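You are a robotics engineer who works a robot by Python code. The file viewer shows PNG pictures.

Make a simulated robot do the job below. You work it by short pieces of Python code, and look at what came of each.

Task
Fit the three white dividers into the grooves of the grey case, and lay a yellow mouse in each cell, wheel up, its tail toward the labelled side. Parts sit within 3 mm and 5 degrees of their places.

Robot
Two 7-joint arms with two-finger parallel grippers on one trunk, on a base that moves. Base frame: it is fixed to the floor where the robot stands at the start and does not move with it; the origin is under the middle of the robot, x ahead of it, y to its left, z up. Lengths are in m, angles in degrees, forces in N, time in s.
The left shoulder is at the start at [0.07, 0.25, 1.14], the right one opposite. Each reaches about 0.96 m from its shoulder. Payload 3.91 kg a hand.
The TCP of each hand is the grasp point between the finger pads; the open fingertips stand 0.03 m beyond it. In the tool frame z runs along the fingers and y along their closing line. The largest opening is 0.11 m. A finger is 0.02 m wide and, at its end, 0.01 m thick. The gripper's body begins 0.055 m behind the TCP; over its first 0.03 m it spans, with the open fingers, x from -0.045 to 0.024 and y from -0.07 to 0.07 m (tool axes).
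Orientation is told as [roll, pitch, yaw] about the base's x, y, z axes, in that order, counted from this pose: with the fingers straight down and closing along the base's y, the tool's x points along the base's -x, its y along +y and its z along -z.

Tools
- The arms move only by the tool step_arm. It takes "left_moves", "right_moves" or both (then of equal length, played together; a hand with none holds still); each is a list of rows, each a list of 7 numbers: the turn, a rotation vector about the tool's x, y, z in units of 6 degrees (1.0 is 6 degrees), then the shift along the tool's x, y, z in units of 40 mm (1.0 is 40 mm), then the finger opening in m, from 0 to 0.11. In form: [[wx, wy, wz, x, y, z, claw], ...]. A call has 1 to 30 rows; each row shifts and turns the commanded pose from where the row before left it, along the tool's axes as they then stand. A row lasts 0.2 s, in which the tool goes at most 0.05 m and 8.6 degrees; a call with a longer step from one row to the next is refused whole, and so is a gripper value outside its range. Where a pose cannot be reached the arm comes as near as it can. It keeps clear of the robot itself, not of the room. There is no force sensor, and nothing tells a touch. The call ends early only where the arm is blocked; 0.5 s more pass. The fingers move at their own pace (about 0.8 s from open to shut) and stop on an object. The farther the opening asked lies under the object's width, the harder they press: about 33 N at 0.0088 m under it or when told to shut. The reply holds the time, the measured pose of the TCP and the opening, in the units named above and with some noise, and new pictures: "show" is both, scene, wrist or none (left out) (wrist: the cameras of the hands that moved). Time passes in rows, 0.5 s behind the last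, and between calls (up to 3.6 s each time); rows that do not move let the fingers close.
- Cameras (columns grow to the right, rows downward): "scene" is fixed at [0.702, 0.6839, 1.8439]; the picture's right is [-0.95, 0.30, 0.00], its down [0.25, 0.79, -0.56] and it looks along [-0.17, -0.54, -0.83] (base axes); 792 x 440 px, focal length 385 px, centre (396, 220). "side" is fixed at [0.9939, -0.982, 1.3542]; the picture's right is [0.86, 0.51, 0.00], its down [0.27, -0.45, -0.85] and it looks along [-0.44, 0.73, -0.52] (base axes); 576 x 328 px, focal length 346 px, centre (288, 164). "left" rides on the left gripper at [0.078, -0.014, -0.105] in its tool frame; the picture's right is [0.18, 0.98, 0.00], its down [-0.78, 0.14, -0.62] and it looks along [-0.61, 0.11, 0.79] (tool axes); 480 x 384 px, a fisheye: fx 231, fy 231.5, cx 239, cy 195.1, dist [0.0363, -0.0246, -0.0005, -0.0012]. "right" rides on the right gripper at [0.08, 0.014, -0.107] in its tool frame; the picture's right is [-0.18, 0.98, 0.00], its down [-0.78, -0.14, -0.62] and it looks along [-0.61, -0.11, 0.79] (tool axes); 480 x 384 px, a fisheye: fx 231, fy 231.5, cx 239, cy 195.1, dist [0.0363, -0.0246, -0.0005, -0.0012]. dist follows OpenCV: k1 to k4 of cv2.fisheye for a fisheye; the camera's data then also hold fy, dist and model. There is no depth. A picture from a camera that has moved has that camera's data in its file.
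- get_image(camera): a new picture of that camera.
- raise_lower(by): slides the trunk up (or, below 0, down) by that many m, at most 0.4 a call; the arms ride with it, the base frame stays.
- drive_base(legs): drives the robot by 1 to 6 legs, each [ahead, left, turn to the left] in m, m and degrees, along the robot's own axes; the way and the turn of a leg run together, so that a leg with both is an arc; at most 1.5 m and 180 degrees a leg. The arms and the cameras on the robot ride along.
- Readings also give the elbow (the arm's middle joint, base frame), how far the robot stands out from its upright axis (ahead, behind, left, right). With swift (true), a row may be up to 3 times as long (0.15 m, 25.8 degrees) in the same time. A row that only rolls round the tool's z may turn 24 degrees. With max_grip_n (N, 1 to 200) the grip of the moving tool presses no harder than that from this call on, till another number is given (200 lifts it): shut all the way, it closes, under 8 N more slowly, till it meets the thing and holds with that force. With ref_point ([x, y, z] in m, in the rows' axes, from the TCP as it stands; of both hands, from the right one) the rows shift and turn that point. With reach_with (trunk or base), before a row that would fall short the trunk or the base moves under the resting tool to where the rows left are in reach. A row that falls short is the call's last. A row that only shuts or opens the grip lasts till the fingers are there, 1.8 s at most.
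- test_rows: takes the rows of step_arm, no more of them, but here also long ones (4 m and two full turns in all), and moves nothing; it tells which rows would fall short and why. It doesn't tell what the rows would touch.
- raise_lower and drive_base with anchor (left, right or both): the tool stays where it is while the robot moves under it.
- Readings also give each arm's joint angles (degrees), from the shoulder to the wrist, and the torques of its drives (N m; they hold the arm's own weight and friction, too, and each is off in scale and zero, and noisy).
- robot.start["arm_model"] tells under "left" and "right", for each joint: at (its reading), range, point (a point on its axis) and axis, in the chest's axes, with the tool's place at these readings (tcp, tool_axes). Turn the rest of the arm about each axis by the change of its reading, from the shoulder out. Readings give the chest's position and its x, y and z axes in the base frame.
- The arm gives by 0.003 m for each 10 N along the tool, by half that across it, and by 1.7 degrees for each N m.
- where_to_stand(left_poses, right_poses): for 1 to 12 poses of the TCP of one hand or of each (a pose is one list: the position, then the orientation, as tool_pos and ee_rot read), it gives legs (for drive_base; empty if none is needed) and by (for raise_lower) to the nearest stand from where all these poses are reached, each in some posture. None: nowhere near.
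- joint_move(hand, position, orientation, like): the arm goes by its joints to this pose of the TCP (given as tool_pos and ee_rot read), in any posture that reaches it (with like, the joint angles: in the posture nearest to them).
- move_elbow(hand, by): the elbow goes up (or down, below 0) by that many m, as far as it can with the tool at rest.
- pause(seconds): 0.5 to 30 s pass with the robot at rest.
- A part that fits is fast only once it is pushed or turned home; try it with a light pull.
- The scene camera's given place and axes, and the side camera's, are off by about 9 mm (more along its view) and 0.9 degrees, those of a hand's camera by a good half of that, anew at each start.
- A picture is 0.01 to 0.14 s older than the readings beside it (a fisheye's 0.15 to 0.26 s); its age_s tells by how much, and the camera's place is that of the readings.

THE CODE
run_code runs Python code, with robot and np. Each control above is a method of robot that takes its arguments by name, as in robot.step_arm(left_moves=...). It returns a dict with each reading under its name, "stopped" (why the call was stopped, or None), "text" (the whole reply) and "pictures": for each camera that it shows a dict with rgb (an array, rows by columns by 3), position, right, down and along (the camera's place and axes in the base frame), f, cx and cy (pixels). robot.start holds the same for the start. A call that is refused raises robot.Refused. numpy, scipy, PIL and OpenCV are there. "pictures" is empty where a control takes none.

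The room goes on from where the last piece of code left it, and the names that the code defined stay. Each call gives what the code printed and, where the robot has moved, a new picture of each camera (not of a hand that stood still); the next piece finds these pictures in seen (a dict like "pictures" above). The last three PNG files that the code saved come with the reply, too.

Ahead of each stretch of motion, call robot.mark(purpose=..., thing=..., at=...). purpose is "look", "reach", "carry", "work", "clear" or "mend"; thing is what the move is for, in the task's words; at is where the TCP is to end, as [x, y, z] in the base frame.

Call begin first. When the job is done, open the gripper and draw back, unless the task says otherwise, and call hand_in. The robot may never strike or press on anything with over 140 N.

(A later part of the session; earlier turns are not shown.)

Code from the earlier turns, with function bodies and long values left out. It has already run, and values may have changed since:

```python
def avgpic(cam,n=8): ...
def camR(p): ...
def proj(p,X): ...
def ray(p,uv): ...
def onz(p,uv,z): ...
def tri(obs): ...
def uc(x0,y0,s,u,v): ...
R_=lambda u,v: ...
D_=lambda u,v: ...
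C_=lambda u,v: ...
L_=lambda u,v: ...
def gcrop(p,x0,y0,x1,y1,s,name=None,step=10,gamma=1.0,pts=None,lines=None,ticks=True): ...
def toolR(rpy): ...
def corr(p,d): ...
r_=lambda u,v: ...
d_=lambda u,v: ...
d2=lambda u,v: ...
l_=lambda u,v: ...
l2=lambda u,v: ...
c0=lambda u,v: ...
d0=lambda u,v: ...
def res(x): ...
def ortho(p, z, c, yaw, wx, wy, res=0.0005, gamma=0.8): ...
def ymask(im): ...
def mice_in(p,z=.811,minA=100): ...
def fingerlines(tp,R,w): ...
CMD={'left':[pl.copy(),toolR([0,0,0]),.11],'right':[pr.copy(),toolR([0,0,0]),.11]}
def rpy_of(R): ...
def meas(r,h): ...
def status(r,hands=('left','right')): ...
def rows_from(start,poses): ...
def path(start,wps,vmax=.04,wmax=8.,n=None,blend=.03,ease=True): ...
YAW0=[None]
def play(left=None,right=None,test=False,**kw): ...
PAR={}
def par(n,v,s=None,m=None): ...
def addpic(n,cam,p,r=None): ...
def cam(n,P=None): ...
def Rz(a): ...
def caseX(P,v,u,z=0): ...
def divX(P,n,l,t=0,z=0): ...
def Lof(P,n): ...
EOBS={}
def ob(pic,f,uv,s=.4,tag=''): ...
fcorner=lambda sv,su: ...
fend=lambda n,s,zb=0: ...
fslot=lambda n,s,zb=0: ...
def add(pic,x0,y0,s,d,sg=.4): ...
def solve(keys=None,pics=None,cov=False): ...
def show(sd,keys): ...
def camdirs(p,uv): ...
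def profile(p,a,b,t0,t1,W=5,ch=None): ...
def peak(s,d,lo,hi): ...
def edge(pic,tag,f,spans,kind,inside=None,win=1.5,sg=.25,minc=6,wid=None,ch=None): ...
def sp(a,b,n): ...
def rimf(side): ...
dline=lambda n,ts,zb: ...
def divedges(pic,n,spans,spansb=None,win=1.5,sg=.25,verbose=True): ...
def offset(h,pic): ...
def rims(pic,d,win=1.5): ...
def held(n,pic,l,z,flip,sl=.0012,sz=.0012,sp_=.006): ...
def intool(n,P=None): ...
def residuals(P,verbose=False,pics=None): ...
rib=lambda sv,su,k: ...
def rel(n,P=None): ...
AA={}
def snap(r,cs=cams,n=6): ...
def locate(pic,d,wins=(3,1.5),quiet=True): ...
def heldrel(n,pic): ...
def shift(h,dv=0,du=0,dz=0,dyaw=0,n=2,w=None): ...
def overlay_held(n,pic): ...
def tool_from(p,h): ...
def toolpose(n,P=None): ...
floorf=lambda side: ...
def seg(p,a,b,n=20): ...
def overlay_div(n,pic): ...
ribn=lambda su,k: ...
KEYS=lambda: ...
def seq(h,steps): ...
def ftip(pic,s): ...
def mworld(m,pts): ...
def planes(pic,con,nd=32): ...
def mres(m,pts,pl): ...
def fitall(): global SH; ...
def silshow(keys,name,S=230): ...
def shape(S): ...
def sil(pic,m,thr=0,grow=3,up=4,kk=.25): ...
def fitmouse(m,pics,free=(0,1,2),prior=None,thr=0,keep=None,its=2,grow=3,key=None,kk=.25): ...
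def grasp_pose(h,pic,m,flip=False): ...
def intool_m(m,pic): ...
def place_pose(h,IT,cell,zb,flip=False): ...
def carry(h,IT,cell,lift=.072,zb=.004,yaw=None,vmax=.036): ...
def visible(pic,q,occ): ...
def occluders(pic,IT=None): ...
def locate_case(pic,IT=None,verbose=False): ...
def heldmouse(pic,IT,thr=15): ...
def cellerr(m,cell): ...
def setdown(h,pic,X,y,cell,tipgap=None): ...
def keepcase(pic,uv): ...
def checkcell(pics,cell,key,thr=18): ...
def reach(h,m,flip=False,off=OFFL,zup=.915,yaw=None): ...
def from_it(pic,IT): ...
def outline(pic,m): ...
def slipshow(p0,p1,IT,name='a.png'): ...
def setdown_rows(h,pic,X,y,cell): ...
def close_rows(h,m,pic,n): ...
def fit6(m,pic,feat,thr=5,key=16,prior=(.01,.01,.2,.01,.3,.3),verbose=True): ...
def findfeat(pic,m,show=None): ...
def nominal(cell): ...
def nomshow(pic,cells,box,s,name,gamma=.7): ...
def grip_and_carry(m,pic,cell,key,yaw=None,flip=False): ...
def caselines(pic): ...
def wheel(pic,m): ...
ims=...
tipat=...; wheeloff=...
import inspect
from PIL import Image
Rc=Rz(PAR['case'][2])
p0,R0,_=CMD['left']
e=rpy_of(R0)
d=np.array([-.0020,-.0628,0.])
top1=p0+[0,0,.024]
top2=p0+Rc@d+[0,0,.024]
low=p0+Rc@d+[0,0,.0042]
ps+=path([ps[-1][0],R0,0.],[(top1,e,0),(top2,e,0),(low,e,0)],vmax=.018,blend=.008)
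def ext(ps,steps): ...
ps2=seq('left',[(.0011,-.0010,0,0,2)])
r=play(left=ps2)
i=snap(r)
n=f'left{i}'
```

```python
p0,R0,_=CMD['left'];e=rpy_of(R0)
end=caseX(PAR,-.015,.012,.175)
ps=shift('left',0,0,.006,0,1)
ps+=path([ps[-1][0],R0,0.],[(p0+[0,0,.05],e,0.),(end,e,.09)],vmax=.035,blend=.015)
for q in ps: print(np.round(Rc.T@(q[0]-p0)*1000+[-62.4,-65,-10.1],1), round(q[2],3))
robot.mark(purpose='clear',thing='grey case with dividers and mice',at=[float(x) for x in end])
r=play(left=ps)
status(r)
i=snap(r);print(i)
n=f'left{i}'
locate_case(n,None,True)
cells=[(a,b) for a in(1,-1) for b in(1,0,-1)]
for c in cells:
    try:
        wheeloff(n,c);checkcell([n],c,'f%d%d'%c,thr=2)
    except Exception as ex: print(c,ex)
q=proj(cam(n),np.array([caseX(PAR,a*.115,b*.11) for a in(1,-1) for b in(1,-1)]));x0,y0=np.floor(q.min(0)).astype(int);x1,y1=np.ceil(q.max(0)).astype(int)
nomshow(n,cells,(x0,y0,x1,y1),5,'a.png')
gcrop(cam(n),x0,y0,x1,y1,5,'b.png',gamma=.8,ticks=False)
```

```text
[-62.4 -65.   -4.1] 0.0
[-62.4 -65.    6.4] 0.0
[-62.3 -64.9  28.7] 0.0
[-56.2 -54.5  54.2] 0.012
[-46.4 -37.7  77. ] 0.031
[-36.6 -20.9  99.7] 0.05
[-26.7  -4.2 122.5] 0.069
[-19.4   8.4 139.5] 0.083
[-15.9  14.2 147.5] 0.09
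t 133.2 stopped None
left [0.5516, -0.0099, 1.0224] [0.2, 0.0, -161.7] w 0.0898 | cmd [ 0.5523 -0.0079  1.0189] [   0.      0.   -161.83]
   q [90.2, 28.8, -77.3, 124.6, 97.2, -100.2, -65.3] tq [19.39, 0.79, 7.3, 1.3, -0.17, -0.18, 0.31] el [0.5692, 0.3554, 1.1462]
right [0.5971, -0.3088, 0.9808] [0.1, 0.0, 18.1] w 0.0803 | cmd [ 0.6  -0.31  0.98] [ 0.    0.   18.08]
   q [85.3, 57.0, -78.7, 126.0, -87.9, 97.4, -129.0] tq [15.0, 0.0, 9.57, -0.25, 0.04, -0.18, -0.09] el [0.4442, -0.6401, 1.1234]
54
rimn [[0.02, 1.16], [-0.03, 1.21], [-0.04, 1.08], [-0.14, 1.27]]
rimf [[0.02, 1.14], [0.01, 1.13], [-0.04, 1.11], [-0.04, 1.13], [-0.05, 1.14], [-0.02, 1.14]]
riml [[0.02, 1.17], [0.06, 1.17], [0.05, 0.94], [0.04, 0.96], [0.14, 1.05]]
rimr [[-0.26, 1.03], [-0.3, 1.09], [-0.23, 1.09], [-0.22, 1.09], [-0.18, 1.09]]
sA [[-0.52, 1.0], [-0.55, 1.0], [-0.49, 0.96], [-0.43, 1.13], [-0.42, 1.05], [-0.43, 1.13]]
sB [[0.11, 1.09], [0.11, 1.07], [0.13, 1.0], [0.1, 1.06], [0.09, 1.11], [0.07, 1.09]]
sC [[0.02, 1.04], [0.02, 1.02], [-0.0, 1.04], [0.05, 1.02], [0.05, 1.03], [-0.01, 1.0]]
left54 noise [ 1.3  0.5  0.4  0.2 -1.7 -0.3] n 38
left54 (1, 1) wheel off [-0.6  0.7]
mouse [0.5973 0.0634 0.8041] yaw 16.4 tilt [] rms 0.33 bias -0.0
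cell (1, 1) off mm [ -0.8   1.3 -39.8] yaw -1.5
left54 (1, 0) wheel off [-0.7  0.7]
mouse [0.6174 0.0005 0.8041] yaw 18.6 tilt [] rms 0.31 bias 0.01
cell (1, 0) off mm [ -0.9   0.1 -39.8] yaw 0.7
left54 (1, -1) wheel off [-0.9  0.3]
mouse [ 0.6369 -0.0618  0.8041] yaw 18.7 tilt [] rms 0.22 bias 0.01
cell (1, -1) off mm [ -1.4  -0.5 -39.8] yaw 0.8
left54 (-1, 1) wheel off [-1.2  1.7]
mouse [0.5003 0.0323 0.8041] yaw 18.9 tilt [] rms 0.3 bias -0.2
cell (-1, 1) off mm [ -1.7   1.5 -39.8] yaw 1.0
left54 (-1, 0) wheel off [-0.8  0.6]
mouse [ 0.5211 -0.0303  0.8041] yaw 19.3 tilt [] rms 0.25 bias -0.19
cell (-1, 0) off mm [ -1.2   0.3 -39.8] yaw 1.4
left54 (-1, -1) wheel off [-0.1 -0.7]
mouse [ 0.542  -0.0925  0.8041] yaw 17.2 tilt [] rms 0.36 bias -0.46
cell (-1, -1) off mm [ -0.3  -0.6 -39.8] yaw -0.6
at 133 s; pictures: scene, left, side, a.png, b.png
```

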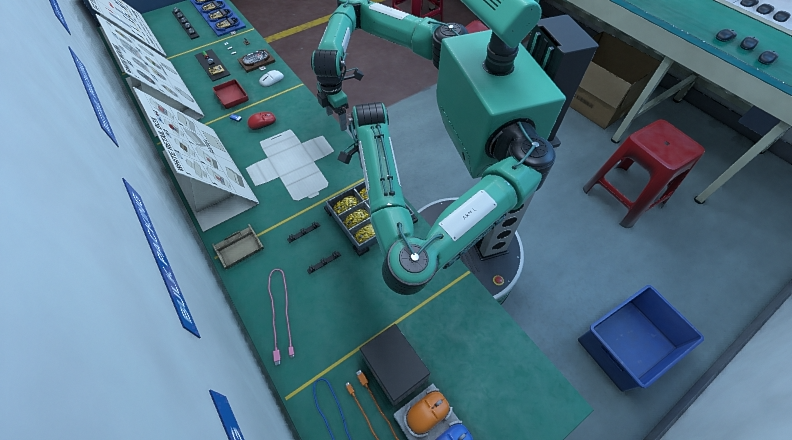

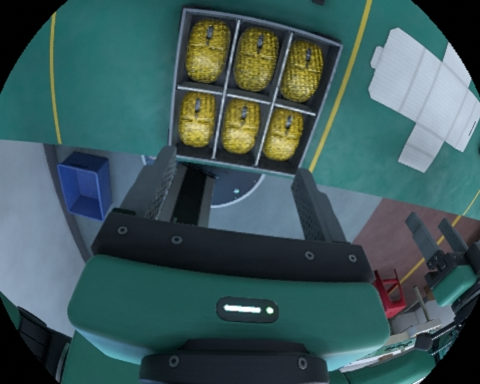

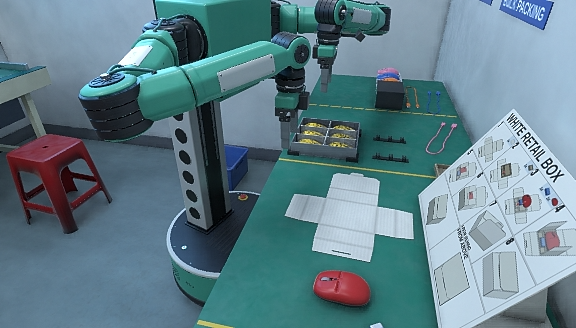

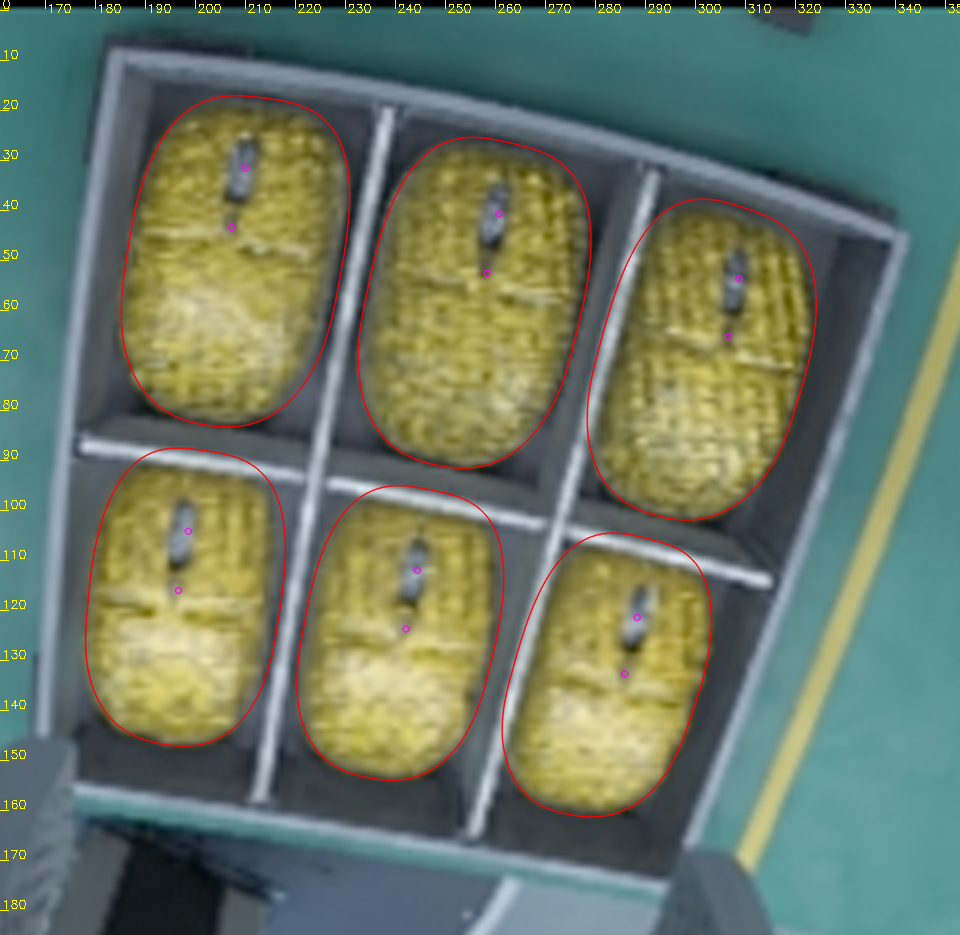

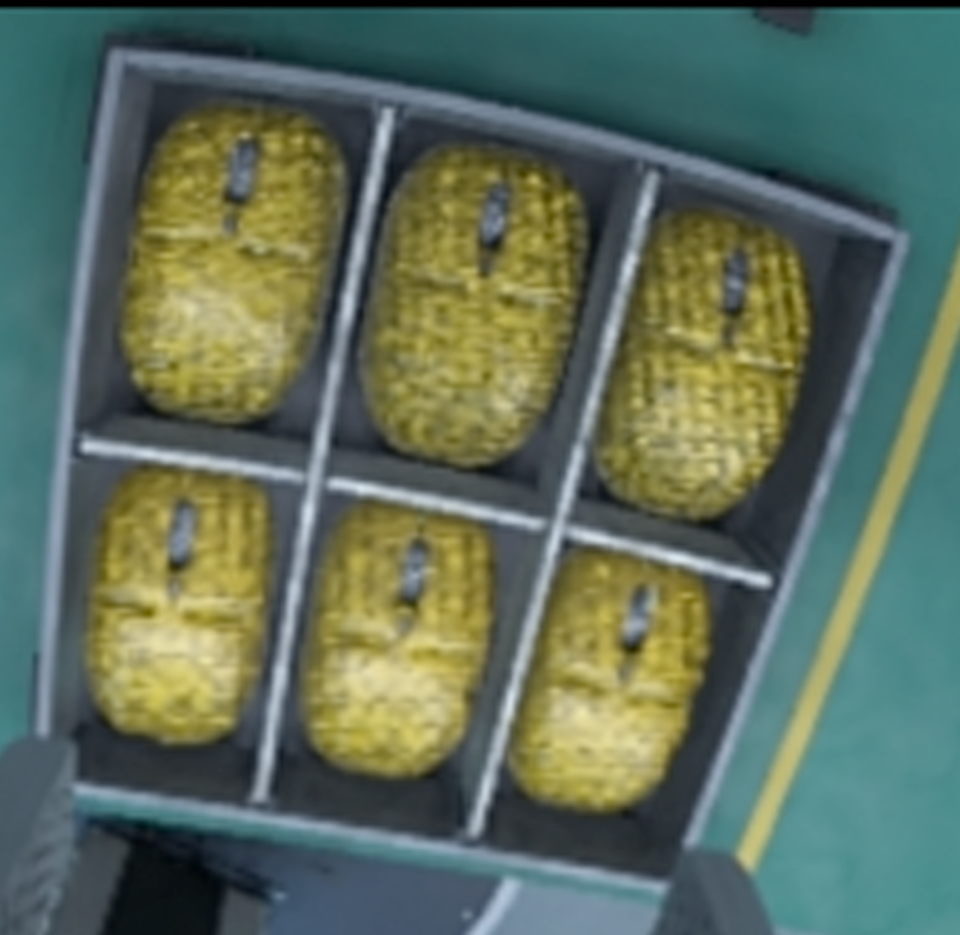

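```python
for n_ in('sA','sB','sC'): print(n_,rel(n_))
# divider shift / lift from the last four hand pictures
pics=['left51','left52','left53','left54']
for n_ in('sA','sB','sC'):
    A=[];b=[]
    a0,b0=dline(n_,0,0)(PAR);dirn=(b0-a0)/np.linalg.norm(b0-a0);side=np.cross([0,0,1],dirn)
    for pic in pics:
        if (pic,n_) not in EOBS: continue
        pts=np.array(EOBS[pic,n_][1]).reshape(-1,2) if np.array(EOBS[pic,n_][1]).size else []
        p=cam(pic)
        for u in pts:
            X=onz(p,u,(a0[2]+b0[2])/2)[0];C=np.array(p['position']);ray=X-C
            s=(X-a0)@side;A.append([1,-(ray@side)/ray[2]]);b.append(s)
    if len(A)>3:
        x=np.linalg.lstsq(np.array(A),np.array(b),rcond=None)[0];print(n_,'sideways, lift (mm)',np.round(x*1000,2),len(A))
ims=[]
for c in('scene','side'):
    a=robot.start['pictures'][c]['rgb'];b=AA[54][c]['rgb']
    ims.append(np.hstack([a,b.astype(np.uint8)]))
Image.fromarray(ims[0]).save('a.png');Image.fromarray(ims[1]).resize((1728,492),Image.LANCZOS).save('b.png')
gcrop(AA[54]['side'],270,100,420,180,9,'c.png',gamma=.8,ticks=False)
```

```text
sA (array([  0.0064, -31.6028,  -1.8323]), np.float64(-0.07045720287504764), array([0.0169, 0.    ]))
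sB (array([-0.055 , 32.2367, -1.606 ]), np.float64(-0.0983725790960932), array([ 0.126, -0.   ]))
sC (array([ 0.0764,  0.3846, -1.7748]), np.float64(-0.09585427108225986), array([ 0.0149, -0.    ]))
Traceback (most recent call last):
  File "code85", line 12, in <module>
    X=onz(p,u,(a0[2]+b0[2])/2)[0];C=np.array(p['position']);ray=X-C
      ~~~^^^^^^^^^^^^^^^^^^^^^
  File "code3", line 31, in onz
    d=ray(p,uv); t=(z-p['position'][2])/d[:,2]
TypeError: 'numpy.ndarray' object is not callable
at 133 s; pictures: none, as the robot has not moved
```

```python
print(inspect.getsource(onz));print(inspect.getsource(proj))
import linecache
src=''.join(linecache.getlines('code3'));print(src[:2500])
```

```text
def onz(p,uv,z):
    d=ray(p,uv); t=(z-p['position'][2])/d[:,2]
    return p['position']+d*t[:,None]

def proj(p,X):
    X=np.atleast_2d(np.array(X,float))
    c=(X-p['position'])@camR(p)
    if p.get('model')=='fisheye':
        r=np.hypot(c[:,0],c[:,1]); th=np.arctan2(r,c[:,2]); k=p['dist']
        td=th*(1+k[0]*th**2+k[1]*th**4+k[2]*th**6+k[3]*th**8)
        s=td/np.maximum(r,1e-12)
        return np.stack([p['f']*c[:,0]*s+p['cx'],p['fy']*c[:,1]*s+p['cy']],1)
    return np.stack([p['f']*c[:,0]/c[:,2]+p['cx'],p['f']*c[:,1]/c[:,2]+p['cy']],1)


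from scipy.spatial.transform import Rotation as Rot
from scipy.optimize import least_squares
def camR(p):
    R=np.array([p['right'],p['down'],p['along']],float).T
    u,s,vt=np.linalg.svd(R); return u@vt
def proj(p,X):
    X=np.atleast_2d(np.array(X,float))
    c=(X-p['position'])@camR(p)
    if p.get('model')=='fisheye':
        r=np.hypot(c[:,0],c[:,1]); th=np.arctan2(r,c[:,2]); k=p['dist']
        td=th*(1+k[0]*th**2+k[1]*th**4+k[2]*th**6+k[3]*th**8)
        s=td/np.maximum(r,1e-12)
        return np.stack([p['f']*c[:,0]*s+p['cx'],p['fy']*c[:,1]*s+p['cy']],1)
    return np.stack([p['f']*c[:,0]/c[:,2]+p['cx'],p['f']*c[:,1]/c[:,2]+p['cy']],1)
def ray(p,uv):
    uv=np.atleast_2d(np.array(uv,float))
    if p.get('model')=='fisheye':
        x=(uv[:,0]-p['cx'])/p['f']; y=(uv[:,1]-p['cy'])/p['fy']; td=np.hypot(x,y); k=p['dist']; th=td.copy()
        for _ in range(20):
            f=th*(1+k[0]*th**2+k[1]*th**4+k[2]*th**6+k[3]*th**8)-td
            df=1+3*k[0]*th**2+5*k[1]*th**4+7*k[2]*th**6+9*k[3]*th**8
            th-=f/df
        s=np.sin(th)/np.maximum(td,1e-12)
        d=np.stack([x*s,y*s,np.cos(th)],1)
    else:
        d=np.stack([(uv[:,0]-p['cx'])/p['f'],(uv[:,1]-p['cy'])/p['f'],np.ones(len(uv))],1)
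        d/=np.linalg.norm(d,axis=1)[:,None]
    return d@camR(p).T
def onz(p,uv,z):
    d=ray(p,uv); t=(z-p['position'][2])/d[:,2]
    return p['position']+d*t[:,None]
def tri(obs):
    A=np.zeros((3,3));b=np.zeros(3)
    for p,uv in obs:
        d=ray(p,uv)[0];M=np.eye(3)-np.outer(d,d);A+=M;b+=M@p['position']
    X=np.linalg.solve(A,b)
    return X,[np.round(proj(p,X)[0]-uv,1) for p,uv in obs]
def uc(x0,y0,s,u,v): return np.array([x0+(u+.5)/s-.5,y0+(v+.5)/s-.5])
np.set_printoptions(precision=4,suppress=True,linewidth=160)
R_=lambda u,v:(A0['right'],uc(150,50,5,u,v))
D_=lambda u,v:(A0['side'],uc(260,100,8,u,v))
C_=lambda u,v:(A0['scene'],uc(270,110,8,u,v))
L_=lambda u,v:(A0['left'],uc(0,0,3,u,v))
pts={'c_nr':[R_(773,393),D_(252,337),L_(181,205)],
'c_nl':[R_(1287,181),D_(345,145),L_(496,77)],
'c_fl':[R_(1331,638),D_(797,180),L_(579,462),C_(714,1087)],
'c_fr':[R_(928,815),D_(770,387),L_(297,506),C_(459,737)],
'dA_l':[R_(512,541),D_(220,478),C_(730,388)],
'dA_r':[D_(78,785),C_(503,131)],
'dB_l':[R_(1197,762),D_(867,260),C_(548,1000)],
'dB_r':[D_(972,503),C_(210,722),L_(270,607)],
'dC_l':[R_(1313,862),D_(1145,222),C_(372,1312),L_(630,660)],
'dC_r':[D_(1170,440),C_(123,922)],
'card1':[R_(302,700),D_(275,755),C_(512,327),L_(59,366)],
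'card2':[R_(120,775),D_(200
at 133 s; pictures: none, as the robot has not moved
```

```python
exec(src[src.index('def ray(p,uv):'):src.index('def onz(')])
for n_ in('sA','sB','sC'):
    M_=[];y_=[]
    a0,b0=dline(n_,0,0)(PAR);dirn=(b0-a0)/np.linalg.norm(b0-a0);sd=np.cross([0,0,1],dirn)
    for pic in ['left50','left51','left52','left53','left54']:
        if (pic,n_) not in EOBS: continue
        p=cam(pic)
        for u in np.array(EOBS[pic,n_][1]).reshape(-1,2):
            X=onz(p,u,(a0[2]+b0[2])/2)[0];rv=X-np.array(p['position'])
            M_.append([1,-(rv@sd)/rv[2]]);y_.append((X-a0)@sd)
    if len(M_)>3:
        x=np.linalg.lstsq(np.array(M_),np.array(y_),rcond=None)[0];print(n_,'sideways, lift (mm)',np.round(x*1000,2),len(M_),'slopes',np.round([min(m[1] for m in M_),max(m[1] for m in M_)],2))
ims=[]
for c in('scene','side'):
    ims.append(np.hstack([robot.start['pictures'][c]['rgb'],AA[54][c]['rgb'].astype(np.uint8)]))
Image.fromarray(ims[0]).save('a.png');Image.fromarray(ims[1]).resize((1728,492),Image.LANCZOS).save('b.png')
gcrop(AA[54]['side'],270,100,420,180,9,'c.png',gamma=.8,ticks=False)
```

```text
Traceback (most recent call last):
  File "code87", line 8, in <module>
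    for u in np.array(EOBS[pic,n_][1]).reshape(-1,2):
             ~~~~~~~~~~~~~~~~~~~~~~~~~~~~~~~~~^^^^^^
ValueError: cannot reshape array of size 3 into shape (2)
at 133 s; pictures: none, as the robot has not moved
```

```python
print(EOBS['left54','sA'])
ims=[]
for c in('scene','side'):
    ims.append(np.hstack([robot.start['pictures'][c]['rgb'],AA[54][c]['rgb'].astype(np.uint8)]))
Image.fromarray(ims[0]).save('a.png');Image.fromarray(ims[1]).resize((1728,492),Image.LANCZOS).save('b.png')
gcrop(AA[54]['side'],270,100,420,180,9,'c.png',gamma=.8,ticks=False)
```

```text
(<function <lambda>.<locals>.<lambda> at 0x7f47b2d7b920>, array([[ 0.1918, -0.5787,  0.7927],
       [ 0.1748, -0.5122,  0.8409],
       [ 0.1566, -0.4432,  0.8827],
       [ 0.1233, -0.3192,  0.9396],
       [ 0.1047, -0.2506,  0.9624],
       [ 0.0867, -0.1846,  0.979 ]]), 0.25)
at 133 s; pictures: a.png, b.png, c.png
```

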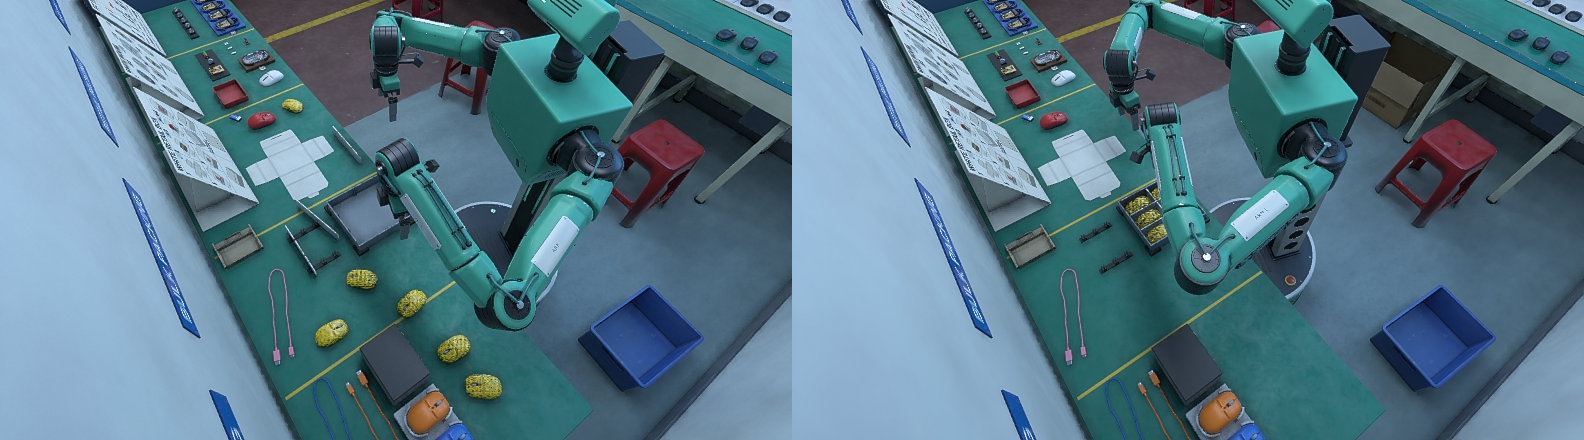

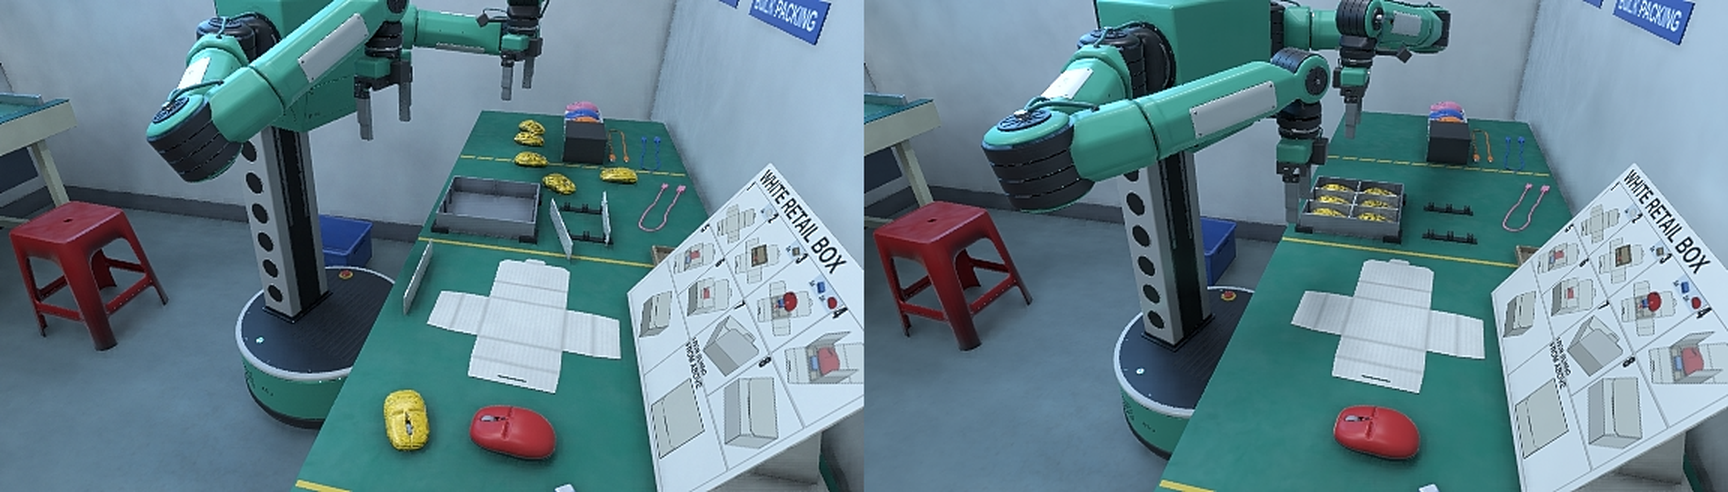

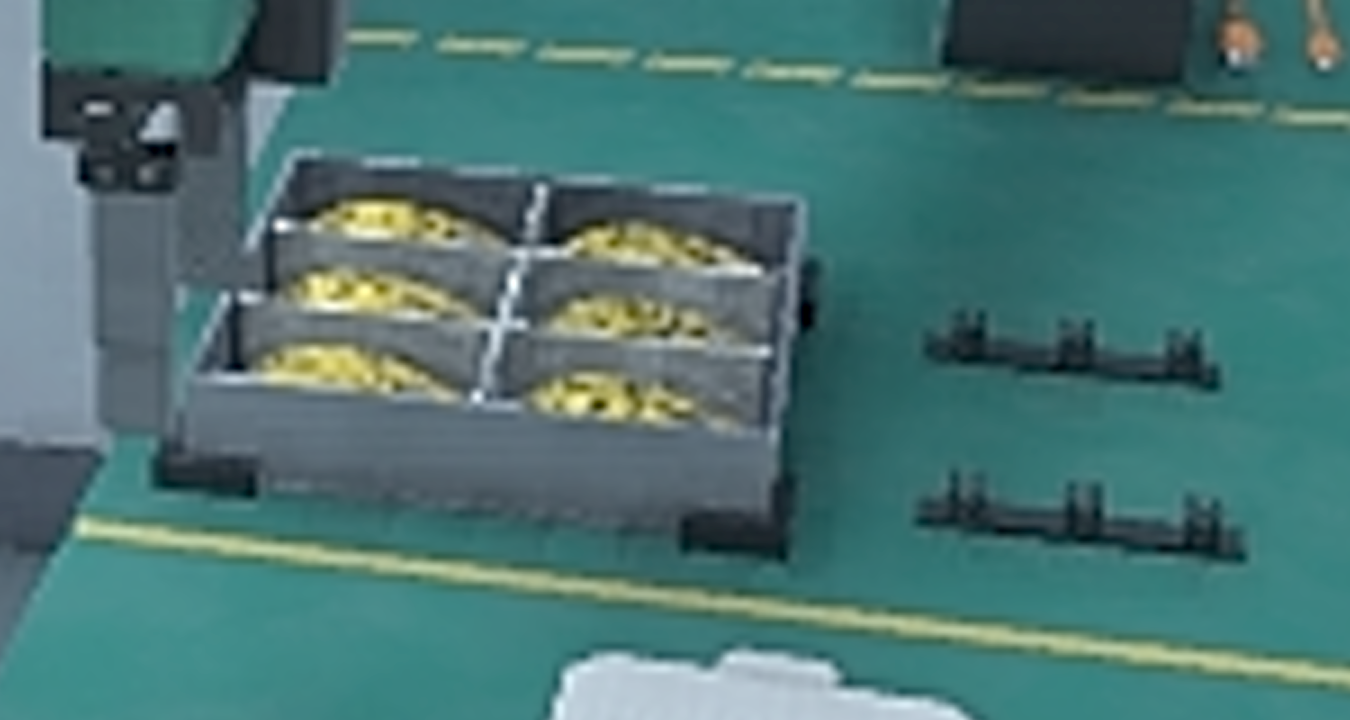

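```python
for n_ in('sA','sB','sC'):
    M_=[];y_=[]
    a0,b0=dline(n_,0,0)(PAR);dirn=(b0-a0)/np.linalg.norm(b0-a0);sd=np.cross([0,0,1],dirn);zz=(a0[2]+b0[2])/2
    for pic in ['left50','left51','left52','left53','left54']:
        if (pic,n_) not in EOBS: continue
        p=cam(pic);C_0=np.array(p['position'])
        for rv in EOBS[pic,n_][1]@camR(p).T:
            X=C_0+rv*(zz-C_0[2])/rv[2]
            M_.append([1,-(rv@sd)/rv[2]]);y_.append((X-a0)@sd)
    x=np.linalg.lstsq(np.array(M_),np.array(y_),rcond=None)[0];print(n_,'sideways, lift (mm)',np.round(x*1000,2),len(M_),'slopes',np.round([min(m[1] for m in M_),max(m[1] for m in M_)],2))
```

```text
sA sideways, lift (mm) [ 0.69 -0.19] 10 slopes [-0.13  0.33]
sB sideways, lift (mm) [-0.11 -0.25] 22 slopes [-0.59 -0.02]
sC sideways, lift (mm) [-0.01 -0.09] 30 slopes [0.13 0.24]
at 133 s; pictures: none, as the robot has not moved
```

Request:
hand_in()

```text
Handed in.
```

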